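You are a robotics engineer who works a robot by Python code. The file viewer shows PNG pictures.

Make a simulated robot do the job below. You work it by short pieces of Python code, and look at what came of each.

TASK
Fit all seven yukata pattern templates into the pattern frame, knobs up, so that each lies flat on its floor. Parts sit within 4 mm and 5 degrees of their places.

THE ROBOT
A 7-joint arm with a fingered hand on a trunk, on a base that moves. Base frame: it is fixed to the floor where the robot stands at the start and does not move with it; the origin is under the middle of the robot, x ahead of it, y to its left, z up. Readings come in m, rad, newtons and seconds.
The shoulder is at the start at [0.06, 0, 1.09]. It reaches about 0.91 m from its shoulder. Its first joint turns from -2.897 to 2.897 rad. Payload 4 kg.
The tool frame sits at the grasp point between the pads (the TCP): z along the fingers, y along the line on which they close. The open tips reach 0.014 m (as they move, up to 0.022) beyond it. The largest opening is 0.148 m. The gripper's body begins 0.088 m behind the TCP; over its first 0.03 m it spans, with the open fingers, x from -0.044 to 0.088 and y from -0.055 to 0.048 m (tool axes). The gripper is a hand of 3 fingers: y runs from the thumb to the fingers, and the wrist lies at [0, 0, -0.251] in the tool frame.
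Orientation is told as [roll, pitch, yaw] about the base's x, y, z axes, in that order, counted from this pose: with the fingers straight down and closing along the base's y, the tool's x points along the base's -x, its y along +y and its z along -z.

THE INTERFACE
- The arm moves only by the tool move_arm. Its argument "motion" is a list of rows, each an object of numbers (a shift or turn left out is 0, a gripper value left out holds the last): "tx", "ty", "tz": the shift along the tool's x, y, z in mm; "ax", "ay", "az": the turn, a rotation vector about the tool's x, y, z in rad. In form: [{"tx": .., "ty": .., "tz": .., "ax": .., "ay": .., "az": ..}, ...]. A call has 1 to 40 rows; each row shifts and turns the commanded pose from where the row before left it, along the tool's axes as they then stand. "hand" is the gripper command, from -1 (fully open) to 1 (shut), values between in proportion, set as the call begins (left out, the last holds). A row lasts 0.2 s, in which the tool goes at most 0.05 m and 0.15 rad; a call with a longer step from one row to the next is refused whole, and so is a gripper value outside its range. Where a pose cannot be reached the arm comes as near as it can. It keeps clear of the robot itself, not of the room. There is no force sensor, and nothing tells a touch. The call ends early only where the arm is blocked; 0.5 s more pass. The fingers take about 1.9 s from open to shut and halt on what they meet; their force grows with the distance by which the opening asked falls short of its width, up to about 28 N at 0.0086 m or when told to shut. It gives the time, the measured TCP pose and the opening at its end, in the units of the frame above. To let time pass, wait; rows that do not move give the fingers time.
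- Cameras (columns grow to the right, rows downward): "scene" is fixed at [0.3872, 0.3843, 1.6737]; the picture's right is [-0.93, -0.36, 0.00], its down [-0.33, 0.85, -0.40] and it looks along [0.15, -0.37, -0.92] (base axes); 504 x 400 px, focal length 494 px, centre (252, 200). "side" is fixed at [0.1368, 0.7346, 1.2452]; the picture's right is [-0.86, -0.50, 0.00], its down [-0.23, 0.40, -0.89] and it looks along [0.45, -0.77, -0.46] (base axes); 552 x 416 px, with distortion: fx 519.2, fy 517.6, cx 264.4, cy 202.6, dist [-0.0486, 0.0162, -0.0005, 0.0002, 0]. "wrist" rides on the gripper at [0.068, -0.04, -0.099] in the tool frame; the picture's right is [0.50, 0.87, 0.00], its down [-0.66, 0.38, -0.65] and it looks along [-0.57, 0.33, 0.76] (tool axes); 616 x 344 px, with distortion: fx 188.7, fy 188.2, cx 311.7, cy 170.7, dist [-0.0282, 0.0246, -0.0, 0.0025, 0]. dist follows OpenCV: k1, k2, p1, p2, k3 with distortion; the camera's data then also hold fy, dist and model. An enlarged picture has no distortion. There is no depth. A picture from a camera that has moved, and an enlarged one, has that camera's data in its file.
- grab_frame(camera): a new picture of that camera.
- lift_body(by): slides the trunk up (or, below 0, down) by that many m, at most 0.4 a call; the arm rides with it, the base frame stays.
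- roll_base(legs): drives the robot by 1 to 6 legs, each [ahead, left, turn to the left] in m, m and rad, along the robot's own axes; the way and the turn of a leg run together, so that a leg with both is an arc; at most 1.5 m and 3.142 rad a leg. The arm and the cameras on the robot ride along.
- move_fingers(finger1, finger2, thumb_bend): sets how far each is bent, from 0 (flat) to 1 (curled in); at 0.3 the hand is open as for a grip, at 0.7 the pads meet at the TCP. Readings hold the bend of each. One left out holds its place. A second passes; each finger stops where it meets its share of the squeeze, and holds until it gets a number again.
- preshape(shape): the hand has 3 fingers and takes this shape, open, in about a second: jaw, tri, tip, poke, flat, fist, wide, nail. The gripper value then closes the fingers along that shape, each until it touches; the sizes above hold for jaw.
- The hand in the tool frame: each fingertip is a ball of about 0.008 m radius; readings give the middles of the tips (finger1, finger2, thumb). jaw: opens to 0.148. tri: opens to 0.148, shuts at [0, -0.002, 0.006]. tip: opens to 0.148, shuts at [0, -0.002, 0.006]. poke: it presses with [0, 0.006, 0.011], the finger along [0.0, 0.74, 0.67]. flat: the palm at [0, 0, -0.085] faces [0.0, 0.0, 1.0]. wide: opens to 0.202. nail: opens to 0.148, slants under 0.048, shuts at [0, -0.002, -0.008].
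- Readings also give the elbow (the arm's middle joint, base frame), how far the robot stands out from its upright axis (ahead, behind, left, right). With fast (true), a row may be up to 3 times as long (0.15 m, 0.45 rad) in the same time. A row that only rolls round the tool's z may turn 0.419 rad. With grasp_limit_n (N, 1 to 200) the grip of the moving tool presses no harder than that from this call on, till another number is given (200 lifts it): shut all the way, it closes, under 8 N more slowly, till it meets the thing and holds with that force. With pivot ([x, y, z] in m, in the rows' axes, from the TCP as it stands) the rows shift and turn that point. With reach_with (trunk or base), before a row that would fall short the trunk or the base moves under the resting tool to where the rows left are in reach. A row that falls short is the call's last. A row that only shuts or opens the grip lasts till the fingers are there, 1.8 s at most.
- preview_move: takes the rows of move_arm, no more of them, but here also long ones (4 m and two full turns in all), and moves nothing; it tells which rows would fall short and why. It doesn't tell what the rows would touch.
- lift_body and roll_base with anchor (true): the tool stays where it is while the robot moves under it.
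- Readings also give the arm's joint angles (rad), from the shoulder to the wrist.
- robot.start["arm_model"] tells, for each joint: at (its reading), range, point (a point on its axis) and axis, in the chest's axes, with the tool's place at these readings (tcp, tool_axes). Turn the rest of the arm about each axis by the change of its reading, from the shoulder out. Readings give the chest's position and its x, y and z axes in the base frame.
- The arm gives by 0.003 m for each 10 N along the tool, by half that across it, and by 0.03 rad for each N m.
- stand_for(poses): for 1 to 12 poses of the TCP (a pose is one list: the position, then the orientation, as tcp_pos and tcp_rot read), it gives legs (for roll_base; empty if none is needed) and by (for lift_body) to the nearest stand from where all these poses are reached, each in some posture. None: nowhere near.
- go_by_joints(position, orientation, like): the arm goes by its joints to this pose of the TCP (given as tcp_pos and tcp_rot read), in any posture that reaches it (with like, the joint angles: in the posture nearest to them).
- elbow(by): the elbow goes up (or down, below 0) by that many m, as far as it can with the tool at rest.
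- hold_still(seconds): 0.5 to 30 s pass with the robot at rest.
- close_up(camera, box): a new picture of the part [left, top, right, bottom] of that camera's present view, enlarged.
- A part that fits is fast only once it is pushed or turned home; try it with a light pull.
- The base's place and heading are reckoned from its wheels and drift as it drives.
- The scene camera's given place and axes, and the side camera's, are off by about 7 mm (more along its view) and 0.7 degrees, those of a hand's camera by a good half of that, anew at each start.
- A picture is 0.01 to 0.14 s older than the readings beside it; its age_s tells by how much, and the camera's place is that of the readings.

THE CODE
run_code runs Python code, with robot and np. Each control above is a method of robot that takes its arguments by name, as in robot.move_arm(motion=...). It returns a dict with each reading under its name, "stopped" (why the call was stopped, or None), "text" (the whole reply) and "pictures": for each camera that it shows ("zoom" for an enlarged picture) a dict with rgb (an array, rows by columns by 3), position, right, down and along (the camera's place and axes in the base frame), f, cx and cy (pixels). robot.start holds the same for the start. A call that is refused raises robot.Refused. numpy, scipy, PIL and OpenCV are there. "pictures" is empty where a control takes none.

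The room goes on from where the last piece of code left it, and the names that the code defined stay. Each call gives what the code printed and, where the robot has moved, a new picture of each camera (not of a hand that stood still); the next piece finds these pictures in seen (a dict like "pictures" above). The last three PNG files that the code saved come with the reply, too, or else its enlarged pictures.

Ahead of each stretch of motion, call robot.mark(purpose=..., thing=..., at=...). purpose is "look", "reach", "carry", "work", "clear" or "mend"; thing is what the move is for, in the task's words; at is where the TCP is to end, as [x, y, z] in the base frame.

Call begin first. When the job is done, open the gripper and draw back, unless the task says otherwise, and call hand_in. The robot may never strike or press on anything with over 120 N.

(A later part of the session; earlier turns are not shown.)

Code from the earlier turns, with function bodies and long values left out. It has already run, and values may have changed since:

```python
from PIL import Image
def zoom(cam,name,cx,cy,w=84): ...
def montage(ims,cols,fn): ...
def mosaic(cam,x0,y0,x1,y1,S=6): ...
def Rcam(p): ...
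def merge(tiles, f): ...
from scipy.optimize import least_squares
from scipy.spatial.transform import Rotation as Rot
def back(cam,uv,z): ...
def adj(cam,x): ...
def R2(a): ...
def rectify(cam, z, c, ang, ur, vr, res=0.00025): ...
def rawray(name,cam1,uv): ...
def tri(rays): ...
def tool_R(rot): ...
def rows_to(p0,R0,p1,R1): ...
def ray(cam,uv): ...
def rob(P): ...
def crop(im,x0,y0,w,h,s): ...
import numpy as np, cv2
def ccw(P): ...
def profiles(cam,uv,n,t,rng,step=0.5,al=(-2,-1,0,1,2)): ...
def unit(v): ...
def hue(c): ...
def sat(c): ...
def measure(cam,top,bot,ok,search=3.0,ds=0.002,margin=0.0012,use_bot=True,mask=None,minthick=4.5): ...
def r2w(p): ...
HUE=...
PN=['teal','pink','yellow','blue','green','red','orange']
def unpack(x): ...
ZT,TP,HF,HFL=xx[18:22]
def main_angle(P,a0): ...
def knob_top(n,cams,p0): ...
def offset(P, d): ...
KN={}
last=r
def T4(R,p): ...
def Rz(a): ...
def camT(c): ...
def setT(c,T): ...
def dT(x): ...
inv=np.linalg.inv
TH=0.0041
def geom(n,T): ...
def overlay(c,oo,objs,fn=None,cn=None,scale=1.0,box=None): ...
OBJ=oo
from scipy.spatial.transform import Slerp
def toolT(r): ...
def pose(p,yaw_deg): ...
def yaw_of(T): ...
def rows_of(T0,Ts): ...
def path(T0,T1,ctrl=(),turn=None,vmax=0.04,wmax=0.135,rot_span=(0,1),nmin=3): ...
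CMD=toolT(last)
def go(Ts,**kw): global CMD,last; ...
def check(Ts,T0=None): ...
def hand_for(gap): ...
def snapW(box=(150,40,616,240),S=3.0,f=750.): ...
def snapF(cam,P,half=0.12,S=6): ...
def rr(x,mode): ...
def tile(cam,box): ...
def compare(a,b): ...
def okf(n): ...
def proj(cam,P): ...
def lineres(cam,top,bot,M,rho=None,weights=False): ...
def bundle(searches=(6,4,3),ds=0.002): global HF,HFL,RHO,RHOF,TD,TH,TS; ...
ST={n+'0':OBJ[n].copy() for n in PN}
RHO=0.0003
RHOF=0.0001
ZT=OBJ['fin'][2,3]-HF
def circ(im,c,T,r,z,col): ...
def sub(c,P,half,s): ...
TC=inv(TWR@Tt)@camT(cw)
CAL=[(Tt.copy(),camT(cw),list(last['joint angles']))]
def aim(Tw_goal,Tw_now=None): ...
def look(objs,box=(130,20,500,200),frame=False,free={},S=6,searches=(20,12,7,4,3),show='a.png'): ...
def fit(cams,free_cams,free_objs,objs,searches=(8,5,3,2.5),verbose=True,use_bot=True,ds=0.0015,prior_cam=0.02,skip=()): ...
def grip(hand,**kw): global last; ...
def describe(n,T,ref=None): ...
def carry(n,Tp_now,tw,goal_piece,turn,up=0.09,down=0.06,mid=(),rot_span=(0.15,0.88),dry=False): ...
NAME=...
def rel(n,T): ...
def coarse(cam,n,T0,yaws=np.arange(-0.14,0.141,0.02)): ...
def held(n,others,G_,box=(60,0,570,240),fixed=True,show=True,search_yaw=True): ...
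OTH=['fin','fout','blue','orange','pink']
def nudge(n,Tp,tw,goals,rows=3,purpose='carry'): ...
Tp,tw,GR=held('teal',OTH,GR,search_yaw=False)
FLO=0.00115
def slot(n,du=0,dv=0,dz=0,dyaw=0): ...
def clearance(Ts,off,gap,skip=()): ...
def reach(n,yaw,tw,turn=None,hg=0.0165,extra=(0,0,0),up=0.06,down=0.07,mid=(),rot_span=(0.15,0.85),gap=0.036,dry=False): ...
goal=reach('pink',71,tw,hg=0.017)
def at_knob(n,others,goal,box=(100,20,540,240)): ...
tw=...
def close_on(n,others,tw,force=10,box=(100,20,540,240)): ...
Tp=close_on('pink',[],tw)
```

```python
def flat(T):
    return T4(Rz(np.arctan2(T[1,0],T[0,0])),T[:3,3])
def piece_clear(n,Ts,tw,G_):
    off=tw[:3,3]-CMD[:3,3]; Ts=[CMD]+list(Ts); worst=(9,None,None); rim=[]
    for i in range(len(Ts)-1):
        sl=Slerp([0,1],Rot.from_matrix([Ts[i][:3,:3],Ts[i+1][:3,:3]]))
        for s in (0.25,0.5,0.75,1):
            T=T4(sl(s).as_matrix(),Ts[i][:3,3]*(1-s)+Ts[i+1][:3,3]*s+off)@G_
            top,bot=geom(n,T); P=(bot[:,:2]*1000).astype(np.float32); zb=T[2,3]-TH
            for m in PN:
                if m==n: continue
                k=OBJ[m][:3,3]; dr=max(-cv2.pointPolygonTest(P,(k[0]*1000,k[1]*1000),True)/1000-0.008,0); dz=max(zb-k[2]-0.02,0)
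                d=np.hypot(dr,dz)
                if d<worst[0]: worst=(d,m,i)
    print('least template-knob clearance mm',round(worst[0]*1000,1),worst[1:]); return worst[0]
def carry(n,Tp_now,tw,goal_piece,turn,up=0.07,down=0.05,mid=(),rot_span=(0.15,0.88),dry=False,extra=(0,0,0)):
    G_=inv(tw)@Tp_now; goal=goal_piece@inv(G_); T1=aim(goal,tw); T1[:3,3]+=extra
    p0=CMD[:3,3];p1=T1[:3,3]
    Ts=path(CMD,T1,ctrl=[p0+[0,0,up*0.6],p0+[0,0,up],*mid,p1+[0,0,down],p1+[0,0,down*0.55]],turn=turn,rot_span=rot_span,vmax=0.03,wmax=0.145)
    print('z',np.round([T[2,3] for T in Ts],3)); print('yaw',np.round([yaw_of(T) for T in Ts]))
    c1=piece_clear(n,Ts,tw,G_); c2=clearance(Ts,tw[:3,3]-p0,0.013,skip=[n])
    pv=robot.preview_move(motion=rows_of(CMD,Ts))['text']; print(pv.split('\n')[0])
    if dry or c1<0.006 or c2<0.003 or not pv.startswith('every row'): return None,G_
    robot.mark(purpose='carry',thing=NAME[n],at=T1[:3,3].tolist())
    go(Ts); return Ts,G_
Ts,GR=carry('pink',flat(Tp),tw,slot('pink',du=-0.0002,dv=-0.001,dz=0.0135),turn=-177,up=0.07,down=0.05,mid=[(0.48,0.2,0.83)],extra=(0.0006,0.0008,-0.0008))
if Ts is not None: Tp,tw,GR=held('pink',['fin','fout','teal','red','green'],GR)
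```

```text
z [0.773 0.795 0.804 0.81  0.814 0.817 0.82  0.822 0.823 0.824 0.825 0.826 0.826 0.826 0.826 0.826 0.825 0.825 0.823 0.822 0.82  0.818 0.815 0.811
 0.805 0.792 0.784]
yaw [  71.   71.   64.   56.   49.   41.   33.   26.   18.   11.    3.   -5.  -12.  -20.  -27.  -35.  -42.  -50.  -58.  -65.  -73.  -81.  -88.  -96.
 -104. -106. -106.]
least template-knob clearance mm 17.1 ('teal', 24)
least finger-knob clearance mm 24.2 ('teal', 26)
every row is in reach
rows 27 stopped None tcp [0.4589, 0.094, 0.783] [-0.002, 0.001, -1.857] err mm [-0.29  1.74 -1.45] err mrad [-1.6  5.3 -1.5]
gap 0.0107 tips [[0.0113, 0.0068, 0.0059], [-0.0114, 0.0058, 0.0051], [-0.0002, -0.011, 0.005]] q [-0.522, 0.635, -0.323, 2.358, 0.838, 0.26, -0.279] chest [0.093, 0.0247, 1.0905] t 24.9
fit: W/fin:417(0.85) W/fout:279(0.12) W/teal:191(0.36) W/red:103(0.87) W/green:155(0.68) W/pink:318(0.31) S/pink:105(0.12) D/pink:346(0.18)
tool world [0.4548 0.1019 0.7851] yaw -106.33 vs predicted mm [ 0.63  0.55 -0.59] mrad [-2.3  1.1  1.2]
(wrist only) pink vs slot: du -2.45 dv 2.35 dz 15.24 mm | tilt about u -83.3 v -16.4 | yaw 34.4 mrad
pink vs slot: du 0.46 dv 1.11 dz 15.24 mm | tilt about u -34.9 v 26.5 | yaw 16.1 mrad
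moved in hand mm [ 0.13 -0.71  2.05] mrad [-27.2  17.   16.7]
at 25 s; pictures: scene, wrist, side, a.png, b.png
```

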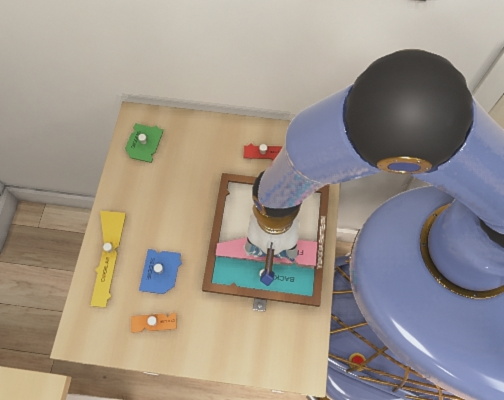

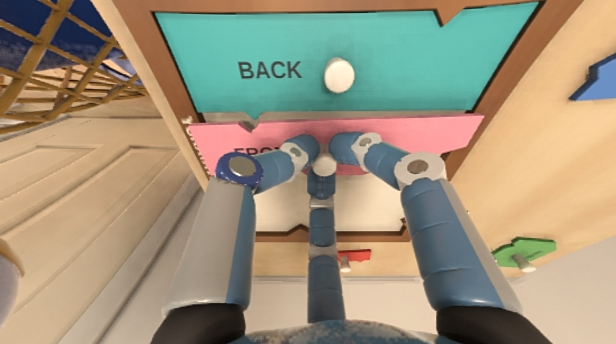

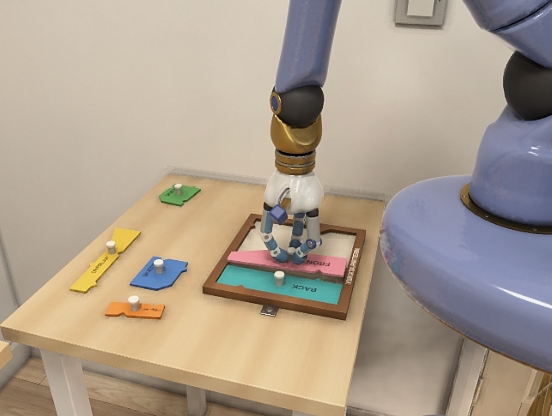

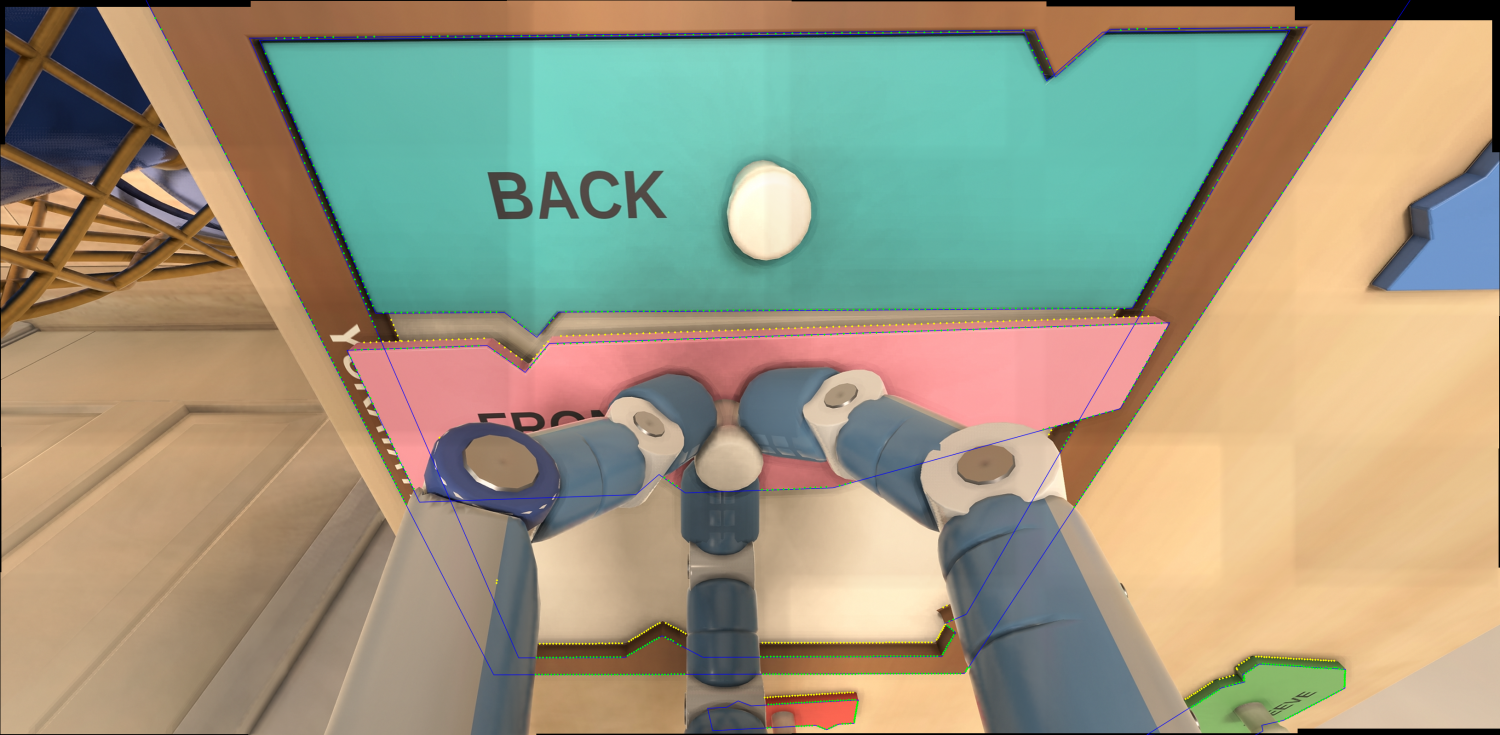

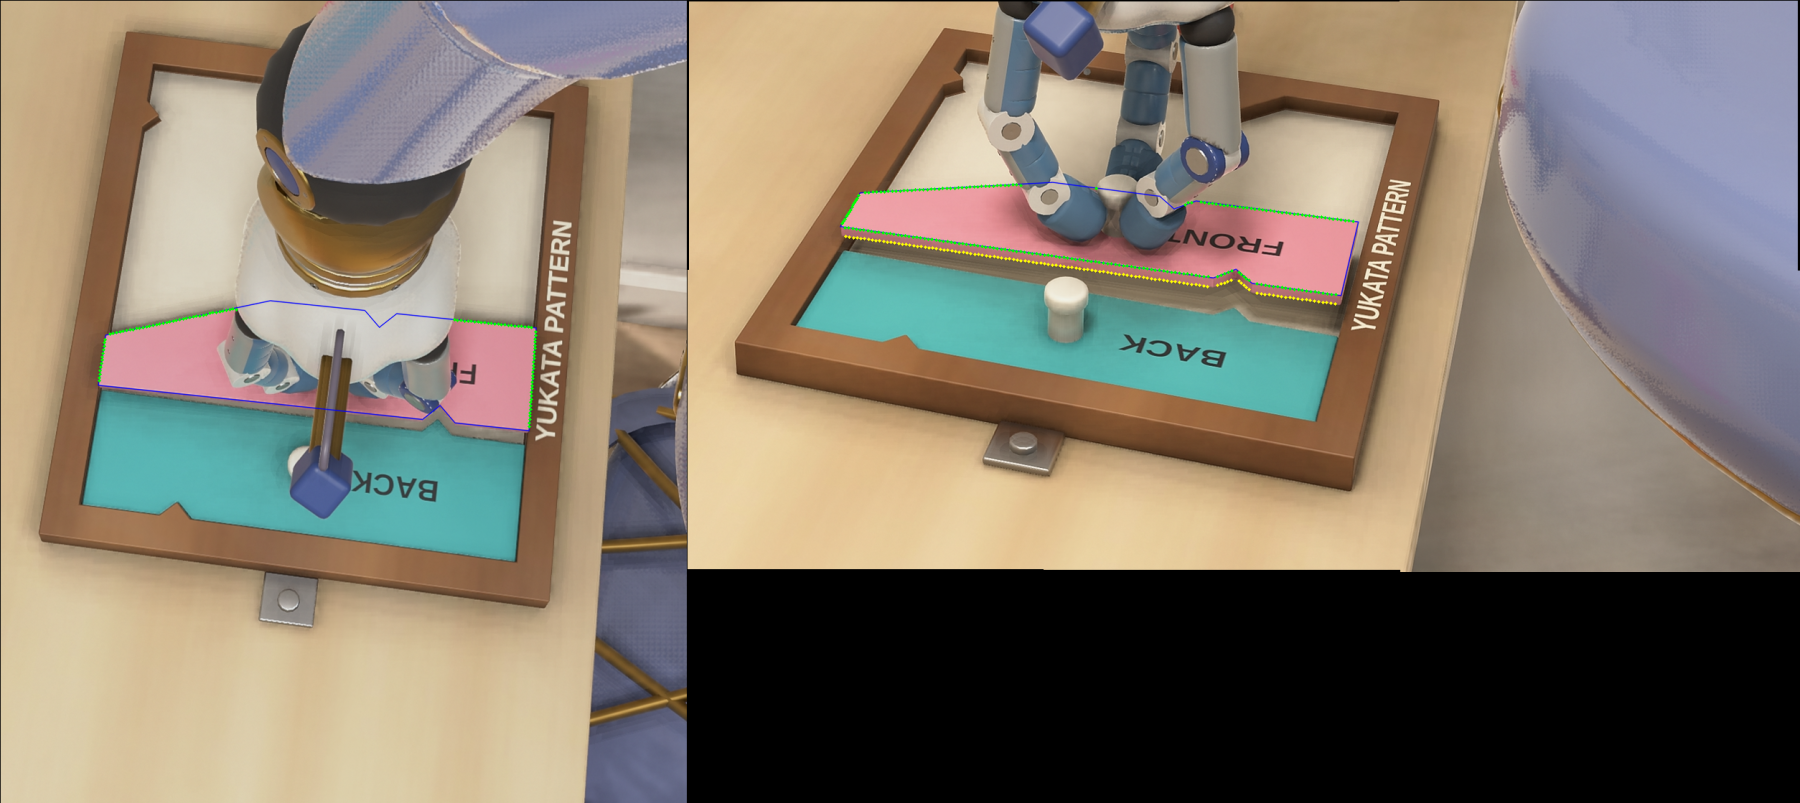

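```python
OTH=['fin','fout','teal','red','green']
nudge('pink',Tp,tw,[(slot('pink',du=-0.0001,dv=-0.0008,dz=0.008),3)])
Tp,tw,GR=held('pink',OTH,GR,search_yaw=False,show=False)
overlay(held.cc['W'],OBJ,OTH+['pink'],'a.png','W',scale=0.45);
```

```text
rows 3 stopped None tcp [0.4596, 0.0923, 0.7766] [0.006, 0.045, -1.872] err mm [ 0.73  2.57 -0.62] err mrad [-2.   2.3 -0.5]
gap 0.0107 tips [[0.0113, 0.0068, 0.0059], [-0.0114, 0.0058, 0.0051], [-0.0002, -0.011, 0.005]] q [-0.354, 0.634, -0.18, 2.375, 0.911, 0.183, -0.391] chest [0.0931, 0.0247, 1.0905] t 26.0
fit: W/fin:303(0.84) W/fout:277(0.12) W/teal:187(0.31) W/red:77(1.05) W/green:165(0.74) W/pink:318(0.33) S/pink:105(0.08) D/pink:343(0.22)
tool world [0.4554 0.0994 0.7782] yaw -107.21 vs predicted mm [ 0.46 -0.16 -1.08] mrad [-1.5  1.2  0.8]
(wrist only) pink vs slot: du 0.77 dv -0.54 dz 8.47 mm | tilt about u -0.1 v -2.7 | yaw -2.3 mrad
pink vs slot: du 0.82 dv -0.92 dz 8.37 mm | tilt about u -0.6 v -2.1 | yaw -2.1 mrad
moved in hand mm [ 0.03 -0.03  0.02] mrad [-0.3  0.9 -2.5]
at 26 s; pictures: scene, wrist, side, a.png
```

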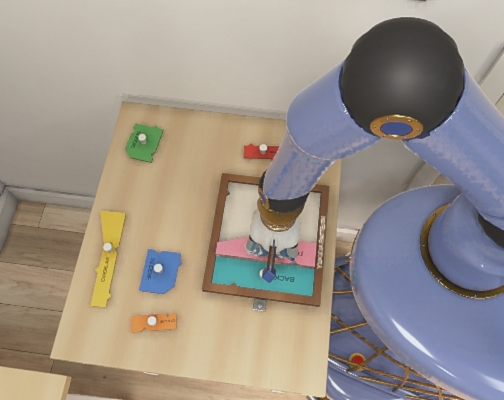

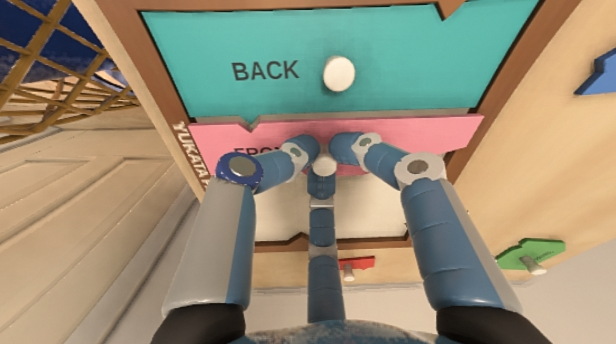

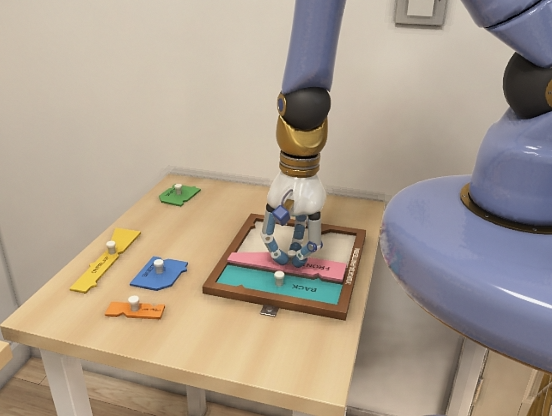

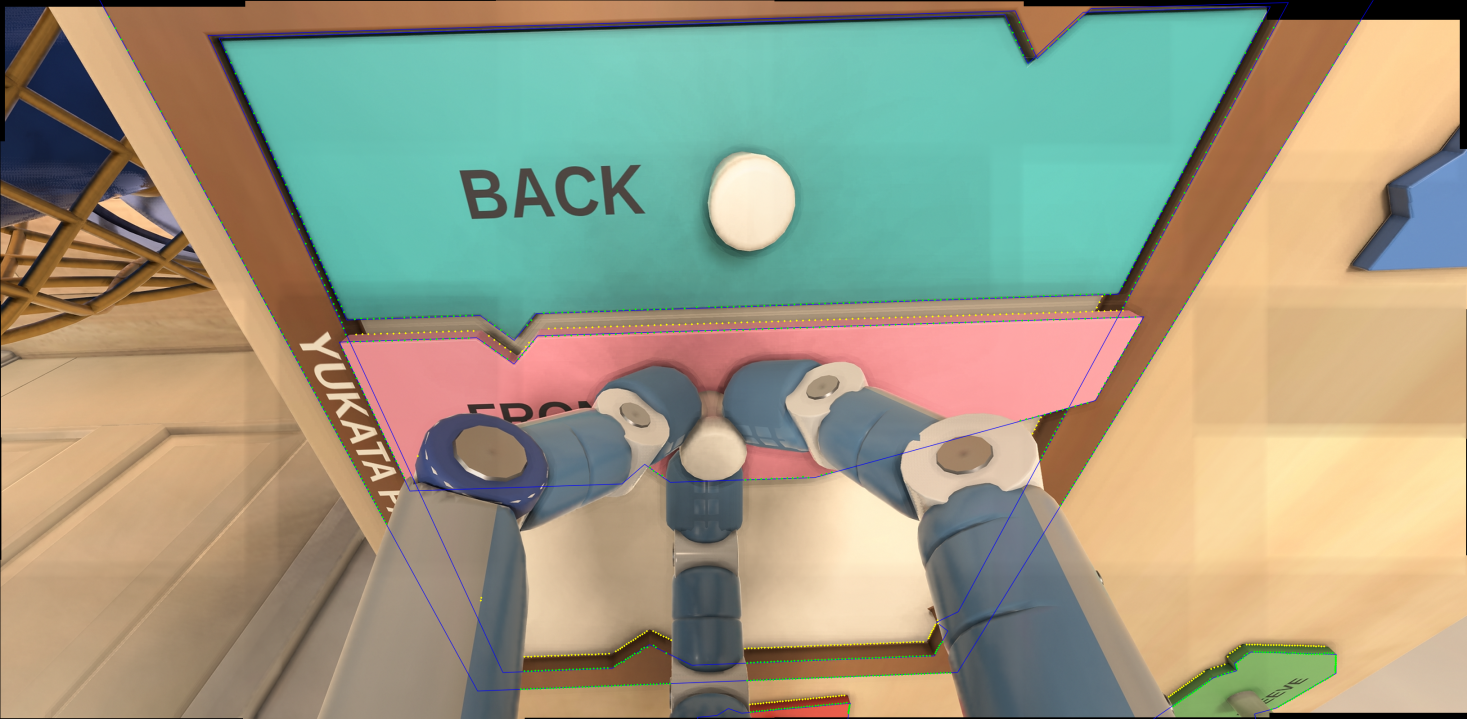

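```python
nudge('pink',Tp,tw,[(slot('pink',du=0.0,dv=-0.0008,dz=0.0075),2),(slot('pink',du=0.0,dv=-0.0006,dz=0.001),3),(slot('pink',du=-0.0001,dv=0.0008,dz=-0.0001),2)])
Tp,tw,GR=held('pink',OTH,GR,search_yaw=False,show=False)
overlay(held.cc['W'],OBJ,OTH+['pink'],'a.png','W',scale=0.45);
```

```text
rows 7 stopped None tcp [0.4597, 0.0923, 0.7672] [0.004, 0.047, -1.872] err mm [ 2.11  1.13 -1.56] err mrad [ 0.4  1.5 -2.5]
gap 0.0107 tips [[0.0111, 0.0067, 0.0059], [-0.0114, 0.0058, 0.0051], [-0.0002, -0.011, 0.005]] q [-0.304, 0.658, -0.124, 2.374, 0.932, 0.143, -0.419] chest [0.093, 0.0245, 1.0905] t 27.8
fit: W/fin:346(1.11) W/fout:277(0.13) W/teal:173(0.31) W/red:5(1.10) W/green:144(0.80) W/pink:315(0.59) S/pink:105(0.25) D/pink:202(0.19)
tool world [0.4537 0.1002 0.7696] yaw -107.29 vs predicted mm [-1.29  0.58 -0.33] mrad [-3.9  0.4 -0.6]
(wrist only) pink vs slot: du -0.73 dv 0.00 dz 0.03 mm | tilt about u -2.9 v -1.9 | yaw -0.5 mrad
pink vs slot: du -0.50 dv 0.03 dz 0.14 mm | tilt about u -4.7 v 0.8 | yaw -1.0 mrad
moved in hand mm [ 0.11 -0.16  0.42] mrad [-4.3  2.4  2.5]
at 28 s; pictures: scene, wrist, side, a.png
```

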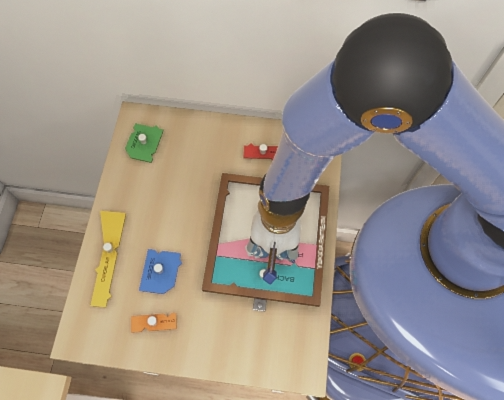

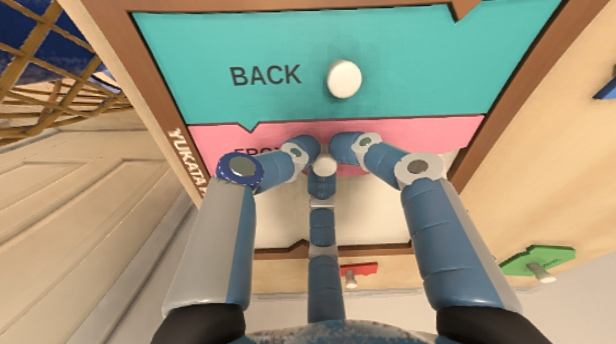

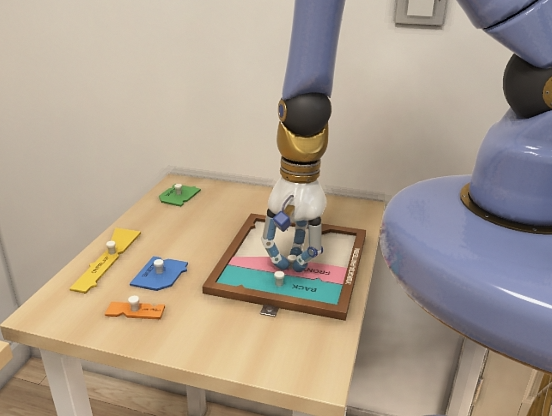

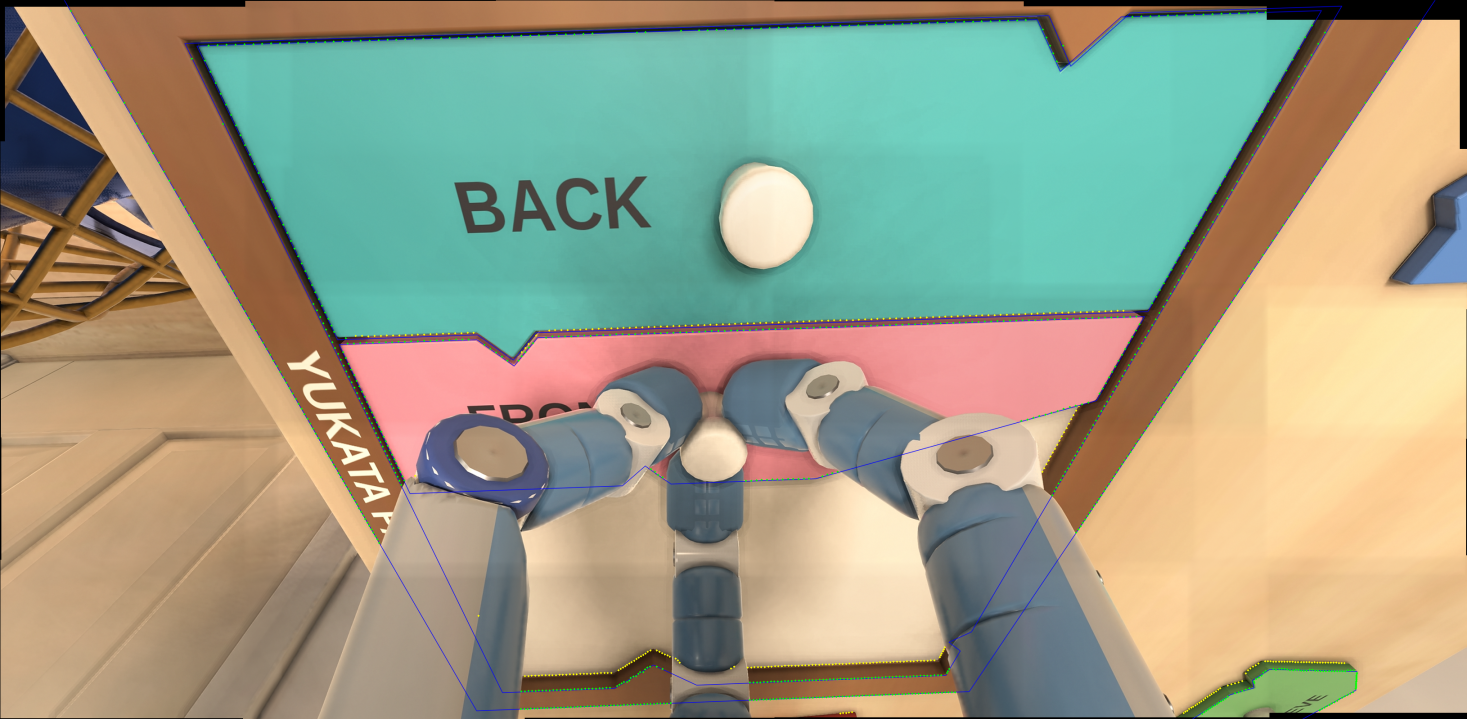

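```python
def release(n,others,gap=0.036):
    robot.mark(purpose='clear',thing=NAME[n],at=CMD[:3,3].tolist())
    grip(hand_for(gap))
    Tp,tw,_=held(n,others,GR,search_yaw=False,show=False)
    overlay(held.cc['W'],OBJ,others+[n],'a.png','W',scale=0.4)
    print('true-CMD',(tw[:3,3]-CMD[:3,3])*1000); return tw
clearance([CMD],tw[:3,3]-CMD[:3,3],0.036,skip=['pink'])
tw=release('pink',OTH)
reach('yellow',-178,tw,turn=-71,hg=0.0175,extra=(0.0005,-0.001,0.0008),dry=True)
```

```text
least finger-knob clearance mm 20.3 ('teal', 0)
gap 0.0362 tips [[0.0242, 0.0143, 0.0064], [-0.0239, 0.0124, 0.0062], [0.0003, -0.0237, 0.0049]] bend [0.59, 0.6, 0.6] tcp [0.4597, 0.0923, 0.767] [0.004, 0.047, -1.872] t 30.1 None
fit: W/fin:379(1.02) W/fout:260(0.13) W/teal:144(0.25) W/red:1(1.05) W/green:122(0.81) W/pink:172(0.36) S/pink:170(0.47) D/pink:106(0.65)
tool world [0.4536 0.1002 0.769 ] yaw -107.27 vs predicted mm [-1.36  0.6  -0.66] mrad [-4.6  0.9 -0.2]
(wrist only) pink vs slot: du -0.55 dv -0.25 dz -0.68 mm | tilt about u 50.8 v -5.8 | yaw 1.9 mrad
pink vs slot: du 0.12 dv 0.66 dz 1.04 mm | tilt about u 74.2 v 13.7 | yaw -7.7 mrad
moved in hand mm [0.69 0.59 1.43] mrad [79.4 12.3 -7. ]
true-CMD [-3.9486  9.0339  0.2837]
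z [0.779 0.797 0.805 0.811 0.815 0.817 0.819 0.82  0.82  0.819 0.817 0.815 0.811 0.805 0.794 0.775 0.766]
yaw [-107. -109. -114. -120. -125. -130. -135. -140. -145. -151. -156. -161. -166. -172. -177. -178. -178.]
least finger-knob clearance mm 6.5 ('pink', 1)
every row is in reach
at 30 s; pictures: scene, wrist, side, a.png
```

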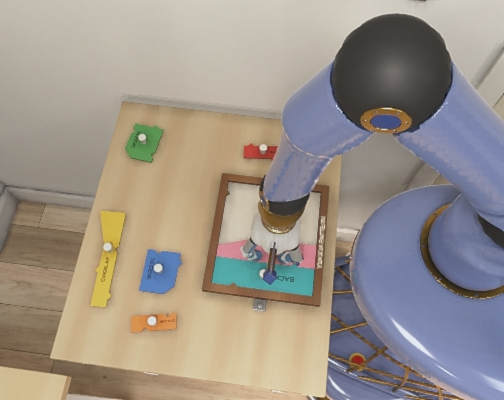

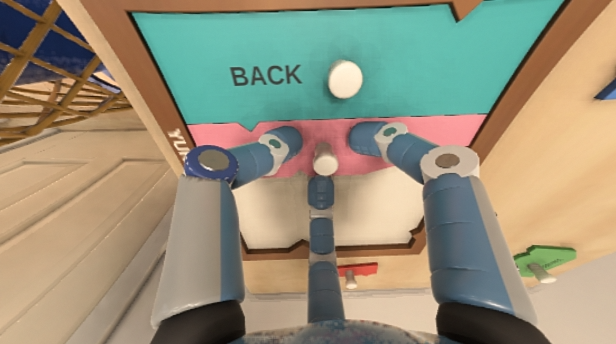

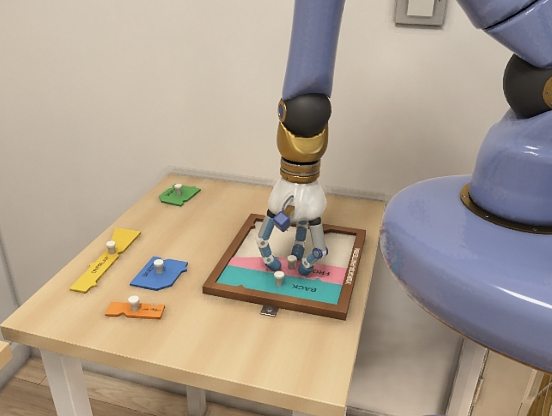

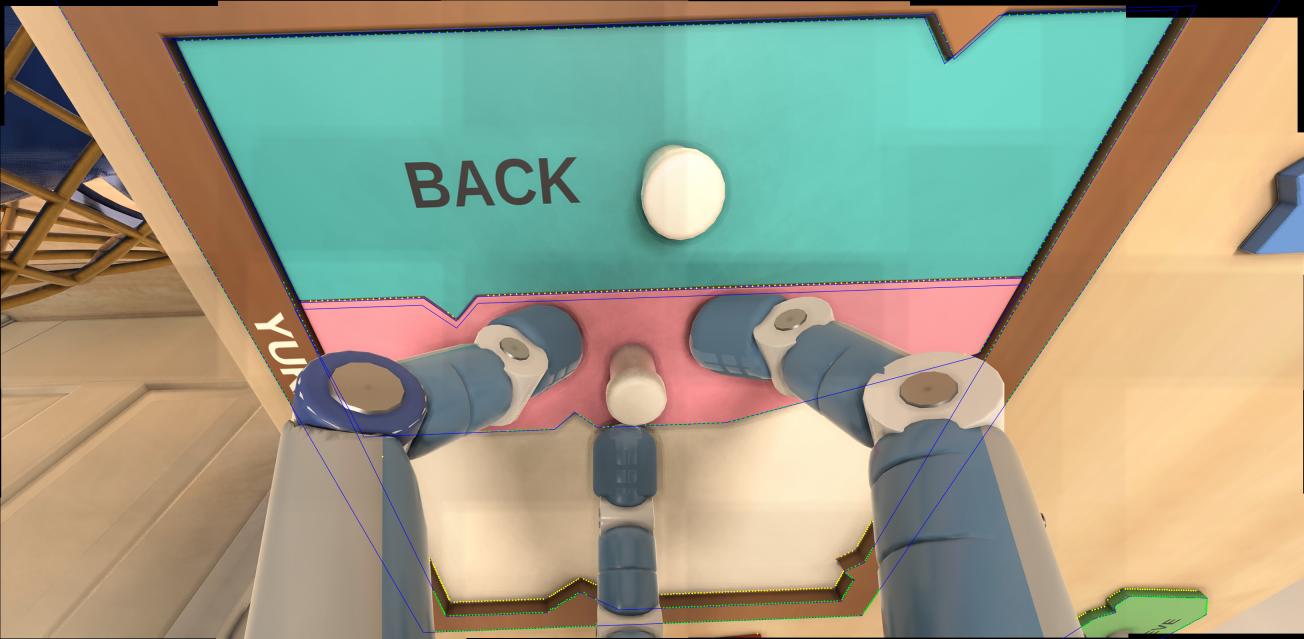

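```python
PLACED={'teal','pink'}
_measure=measure
def fit(cams,free_cams,free_objs,objs,searches=(8,5,3,2.5),verbose=True,use_bot=True,ds=0.0015,prior_cam=0.02,skip=()):
    cams=dict(cams); O=dict(OBJ)
    for c in cams.values():
        if 'flt' not in c: c['flt']=c['rgb'].astype(np.float32)
    def apply(x):
        j=0; cc=dict(cams); oo=dict(O)
        for cn in free_cams: cc[cn]=setT(cams[cn],camT(cams[cn])@dT(x[j:j+6])); j+=6
        for n,d in free_objs.items():
            oo[n]=O[n]@dT(x[j:j+6] if d==6 else np.r_[x[j:j+2],0,0,0,x[j+2]]); j+=d
        return cc,oo
    nx=6*len(free_cams)+sum(free_objs.values()); x=np.zeros(nx)
    rho=lambda n: RHOF if n in ('fin','fout') else RHO
    for sr in searches:
        cc,oo=apply(x)
        MM={(cn,n):measure(c,*geom(n,oo[n]),okf(n),search=sr if cn=='W' else min(sr,8),ds=ds,use_bot=use_bot and n not in PLACED and n!='fin') for cn,c in cc.items() for n in objs if (cn in free_cams or n in free_objs) and (cn,n) not in skip}
        # drop points of sunk templates that the rim hides
        for (cn,n),M in MM.items():
            if n in PLACED and len(M):
                top,_=geom(n,oo[n]); i=M[:,0].astype(int); P=top[i]+(top[(i+1)%len(top)]-top[i])*M[:,4:5]
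                v=cc[cn]['position']-P; Q=P+v*((OBJ['fin'][2,3]+0.0005-P[:,2])/v[:,2])[:,None]
                poly=(geom('fin',OBJ['fin'])[0][:,:2]*1000).astype(np.float32)
                keep=np.array([cv2.pointPolygonTest(poly,(q[0]*1000,q[1]*1000),True)>0.3 for q in Q])|(P[:,2]>OBJ['fin'][2,3])
                MM[(cn,n)]=M[keep]
        def res(x):
            cc,oo=apply(x)
            return np.concatenate([lineres(cc[cn],*geom(n,oo[n]),M,rho(n),True) for (cn,n),M in MM.items()]+[x/prior_cam])
        s=least_squares(res,x,loss='cauchy' if sr<6 else 'soft_l1',f_scale=max(1.5,sr/4),x_scale=0.001,max_nfev=25); x=s.x
    cc,oo=apply(x)
    if verbose:
        print('fit:',' '.join('%s/%s:%d(%.2f)'%(cn,n,len(M),np.median(np.abs(lineres(cc[cn],*geom(n,oo[n]),M,rho(n))))) for (cn,n),M in MM.items() if len(M)))
    fit.MM=MM; fit.cov=np.linalg.inv(s.jac.T@s.jac)
    return cc,oo
OBJ['pink']=slot('pink',du=-0.0004,dv=0.0005)
cc,oo=fit(held.cc,['W'],{'pink':3,'teal':3},['fin','fout','teal','pink','green'],searches=(8,5,4,3))
for n in ('teal','pink'): OBJ[n]=oo[n]; rel(n,oo[n])
tw=camT(cc['W'])@inv(TC); print('true-CMD',(tw[:3,3]-CMD[:3,3])*1000)
overlay(cc['W'],oo,['fin','teal','pink'],'a.png','W',box=(700,560,2700,1150),scale=0.85);
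```

```text
fit: W/fin:208(1.03) W/fout:261(0.15) W/teal:178(0.15) W/pink:113(0.37) W/green:123(0.76) S/teal:169(0.34) S/pink:103(0.50) D/teal:134(0.49) D/pink:95(0.21)
teal vs slot: du -0.11 dv 0.10 dz 0.01 mm | tilt about u 1.1 v 0.0 | yaw -0.1 mrad
pink vs slot: du -0.15 dv 1.18 dz 0.00 mm | tilt about u 0.0 v 0.0 | yaw 0.5 mrad
true-CMD [-3.8726  8.7133  0.2376]
at 30 s; pictures: a.png
```

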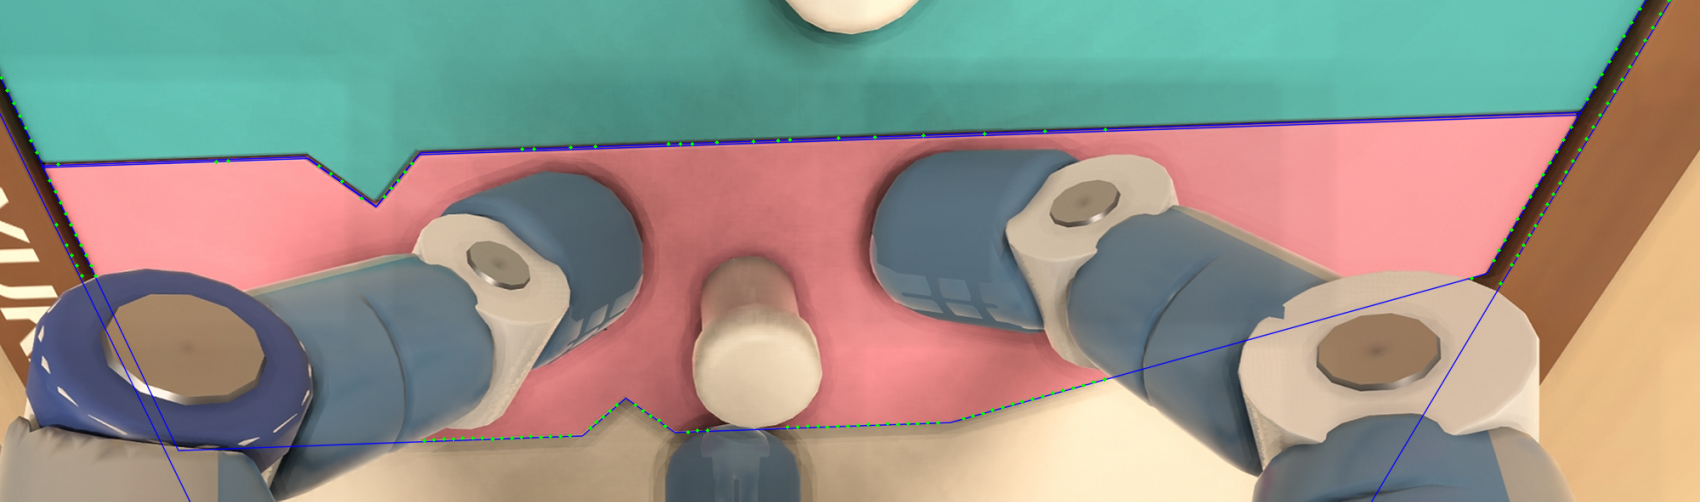

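```python
OBJ['teal']=slot('teal',du=-0.0002,dv=0.0004)
goal=reach('yellow',-178,tw,turn=-71,hg=0.017,extra=(0.0005,0.0,0.001))
if goal is not None: tw=at_knob('yellow',['blue','fout','fin','teal','pink'],goal,box=(60,0,560,240))
```

```text
z [0.779 0.797 0.805 0.811 0.814 0.817 0.819 0.819 0.82  0.819 0.817 0.815 0.811 0.805 0.794 0.775 0.766]
yaw [-107. -109. -114. -120. -125. -130. -135. -140. -145. -151. -156. -161. -166. -172. -177. -178. -178.]
least finger-knob clearance mm 6.2 ('pink', 1)
every row is in reach
rows 17 stopped None tcp [0.7569, 0.2019, 0.7634] [0.001, 0.003, -3.106] err mm [ 2.35  1.32 -2.46] err mrad [-0.1  1.  -1.4]
gap 0.0357 tips [[0.0226, 0.0125, 0.0062], [-0.0239, 0.0124, 0.0062], [0.0, -0.0258, 0.0057]] q [-0.567, 1.386, -0.754, 0.84, 0.831, 1.145, 1.508] chest [0.0934, 0.0248, 1.0889] t 34.0
fit: W/blue:108(0.98) W/fout:63(0.22) W/yellow:211(0.43)
tool world [0.7519 0.2087 0.7651] yaw -178.01 vs predicted mm [-0.33 -0.54 -0.99] mrad [ 0.8  6.6 -0.9]
tool - knob mm [ 1.69 -0.64 17.01] true-CMD [-2.68  8.07 -0.75] tilt mrad [-3.5 -0.1]
at 34 s; pictures: scene, wrist, side, a.png
```

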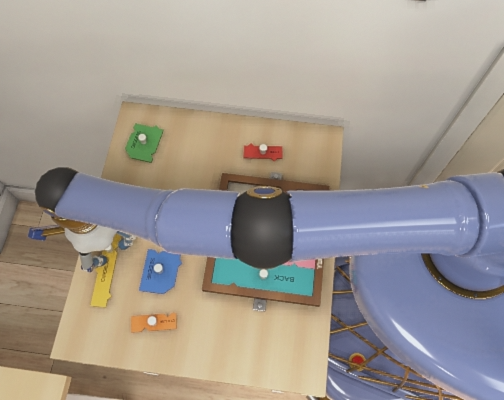

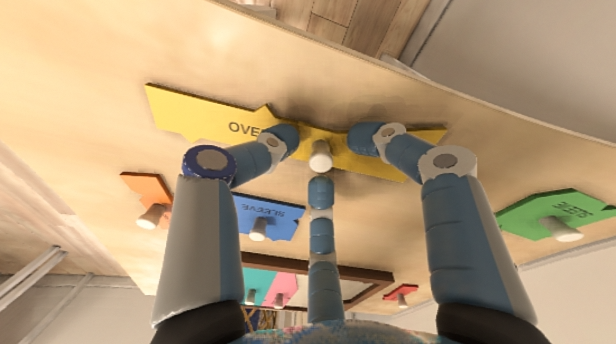

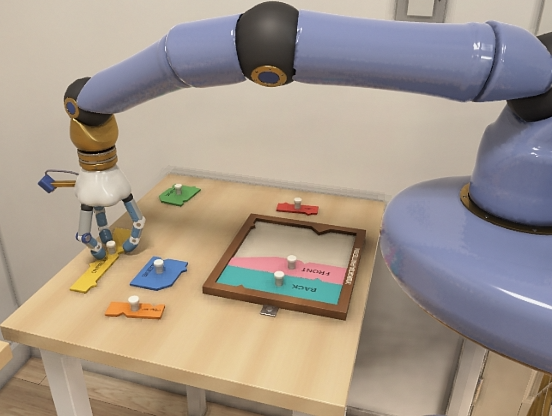

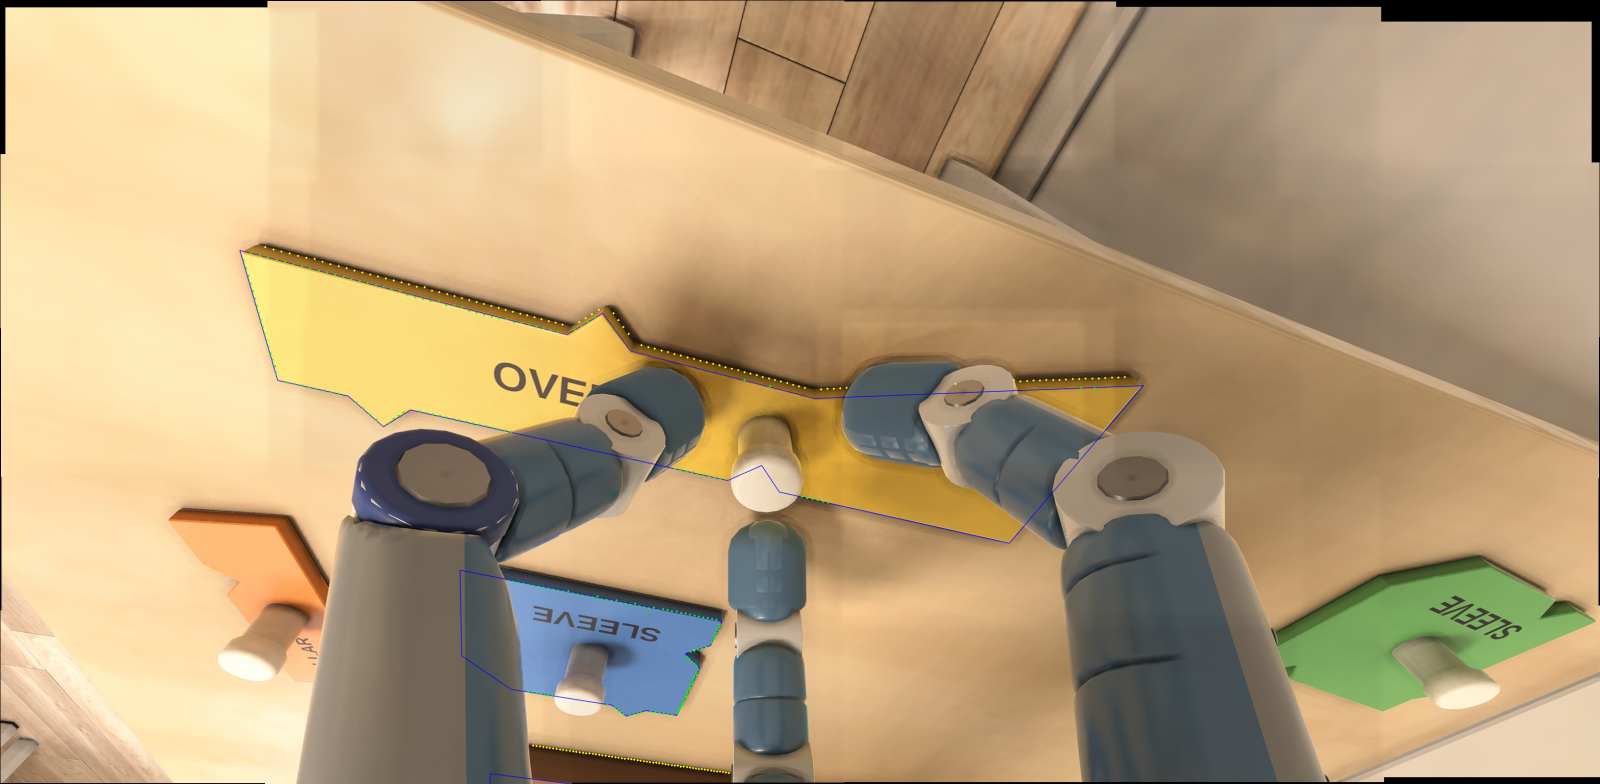

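```python
Tp=close_on('yellow',[],tw)
```

```text
gap 0.0134 tips [[0.0109, 0.0073, 0.005], [-0.011, 0.0061, 0.0054], [-0.0002, -0.0128, 0.0046]] bend [0.68, 0.68, 0.66] tcp [0.7569, 0.2021, 0.7636] [0.001, 0.005, -3.106] t 35.6 None
fit: W/yellow:179(0.40)
yellow shift mm [-1.11  0.42  1.49] rot mrad [-63.1  78.   10.8]
in tool mm [-2.71 -1.15 15.53]
at 36 s; pictures: scene, wrist, side, a.png
```

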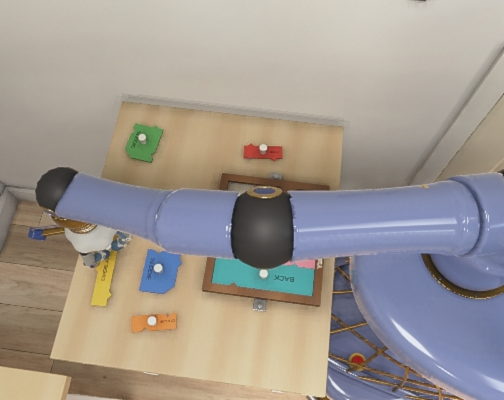

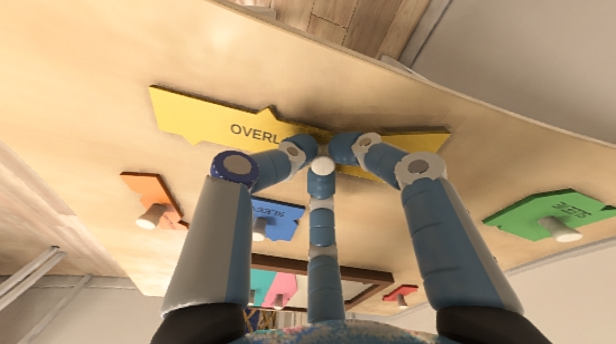

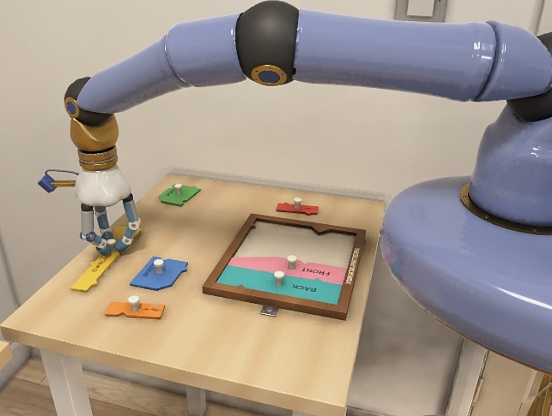

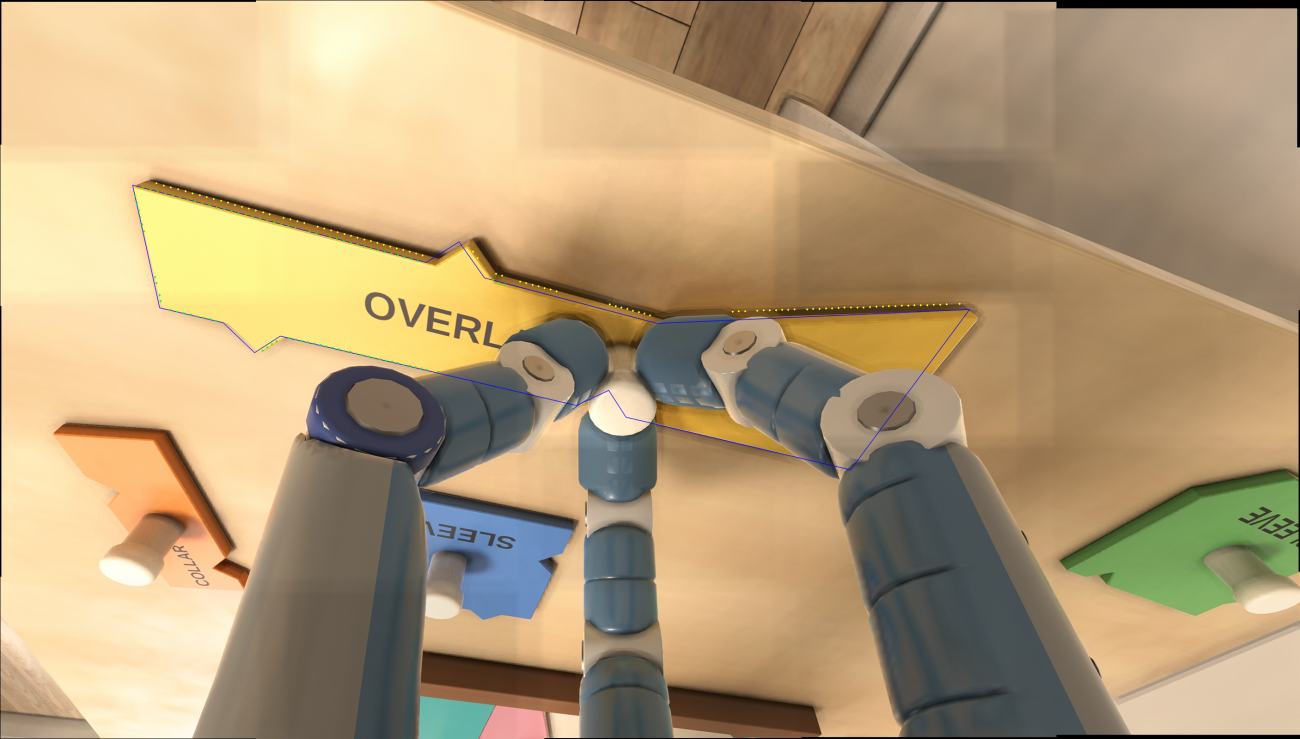

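```python
HUE['yellow']=(47,10,0.45)
def inhand(n,tw,T0,box=(100,20,540,240),others=()):
    Wm=snapW(box=box,S=6,f=1130.); cam=setT(Wm,tw@TC)
    OBJ[n]=T0.copy()
    top,_=geom(n,T0); lo=top.min(0)-0.015; hi=top.max(0)+0.015
    pts=np.array([[a,b,T0[2,3]] for a in (lo[0],hi[0]) for b in (lo[1],hi[1])])
    cams=dict(W=cam,S=snapF('scene',pts),D=snapF('side',pts))
    cc,oo=fit(cams,[],{n:3},[n],searches=(40,25,14),verbose=False,use_bot=False); OBJ[n]=oo[n]
    cc,oo=fit(cams,['W'] if others else [],{n:6},[n]+list(others),searches=(12,7,4,3))
    describe(n,oo[n],T0); OBJ[n]=oo[n]; tw=camT(cc['W'])@inv(TC)
    print('in tool mm',np.round((inv(tw)@oo[n])[:3,3]*1000,2))
    a=overlay(cc['W'],oo,[n],None,'W',scale=1200/Wm['rgb'].shape[1]); b=overlay(cc['D'],oo,[n],None,'D'); b=cv2.resize(b,None,fx=a.shape[0]/b.shape[0],fy=a.shape[0]/b.shape[0])
    im=np.hstack([a,b[:a.shape[0]]]); s=min(1,1900/im.shape[1]); Image.fromarray(cv2.resize(im,None,fx=s,fy=s,interpolation=cv2.INTER_AREA)).save('a.png')
    return oo[n],tw
Tp,tw=inhand('yellow',tw,ST['yellow0'],others=['blue','green','orange'])
```

```text
fit: W/yellow:260(0.35) W/blue:88(0.41) W/green:144(0.50) W/orange:108(0.82) S/yellow:153(0.16) D/yellow:299(0.19)
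yellow shift mm [-0.11 -1.58  3.16] rot mrad [-31.4  31.    0.2]
in tool mm [-2.03  1.03 14.61]
at 36 s; pictures: a.png
```

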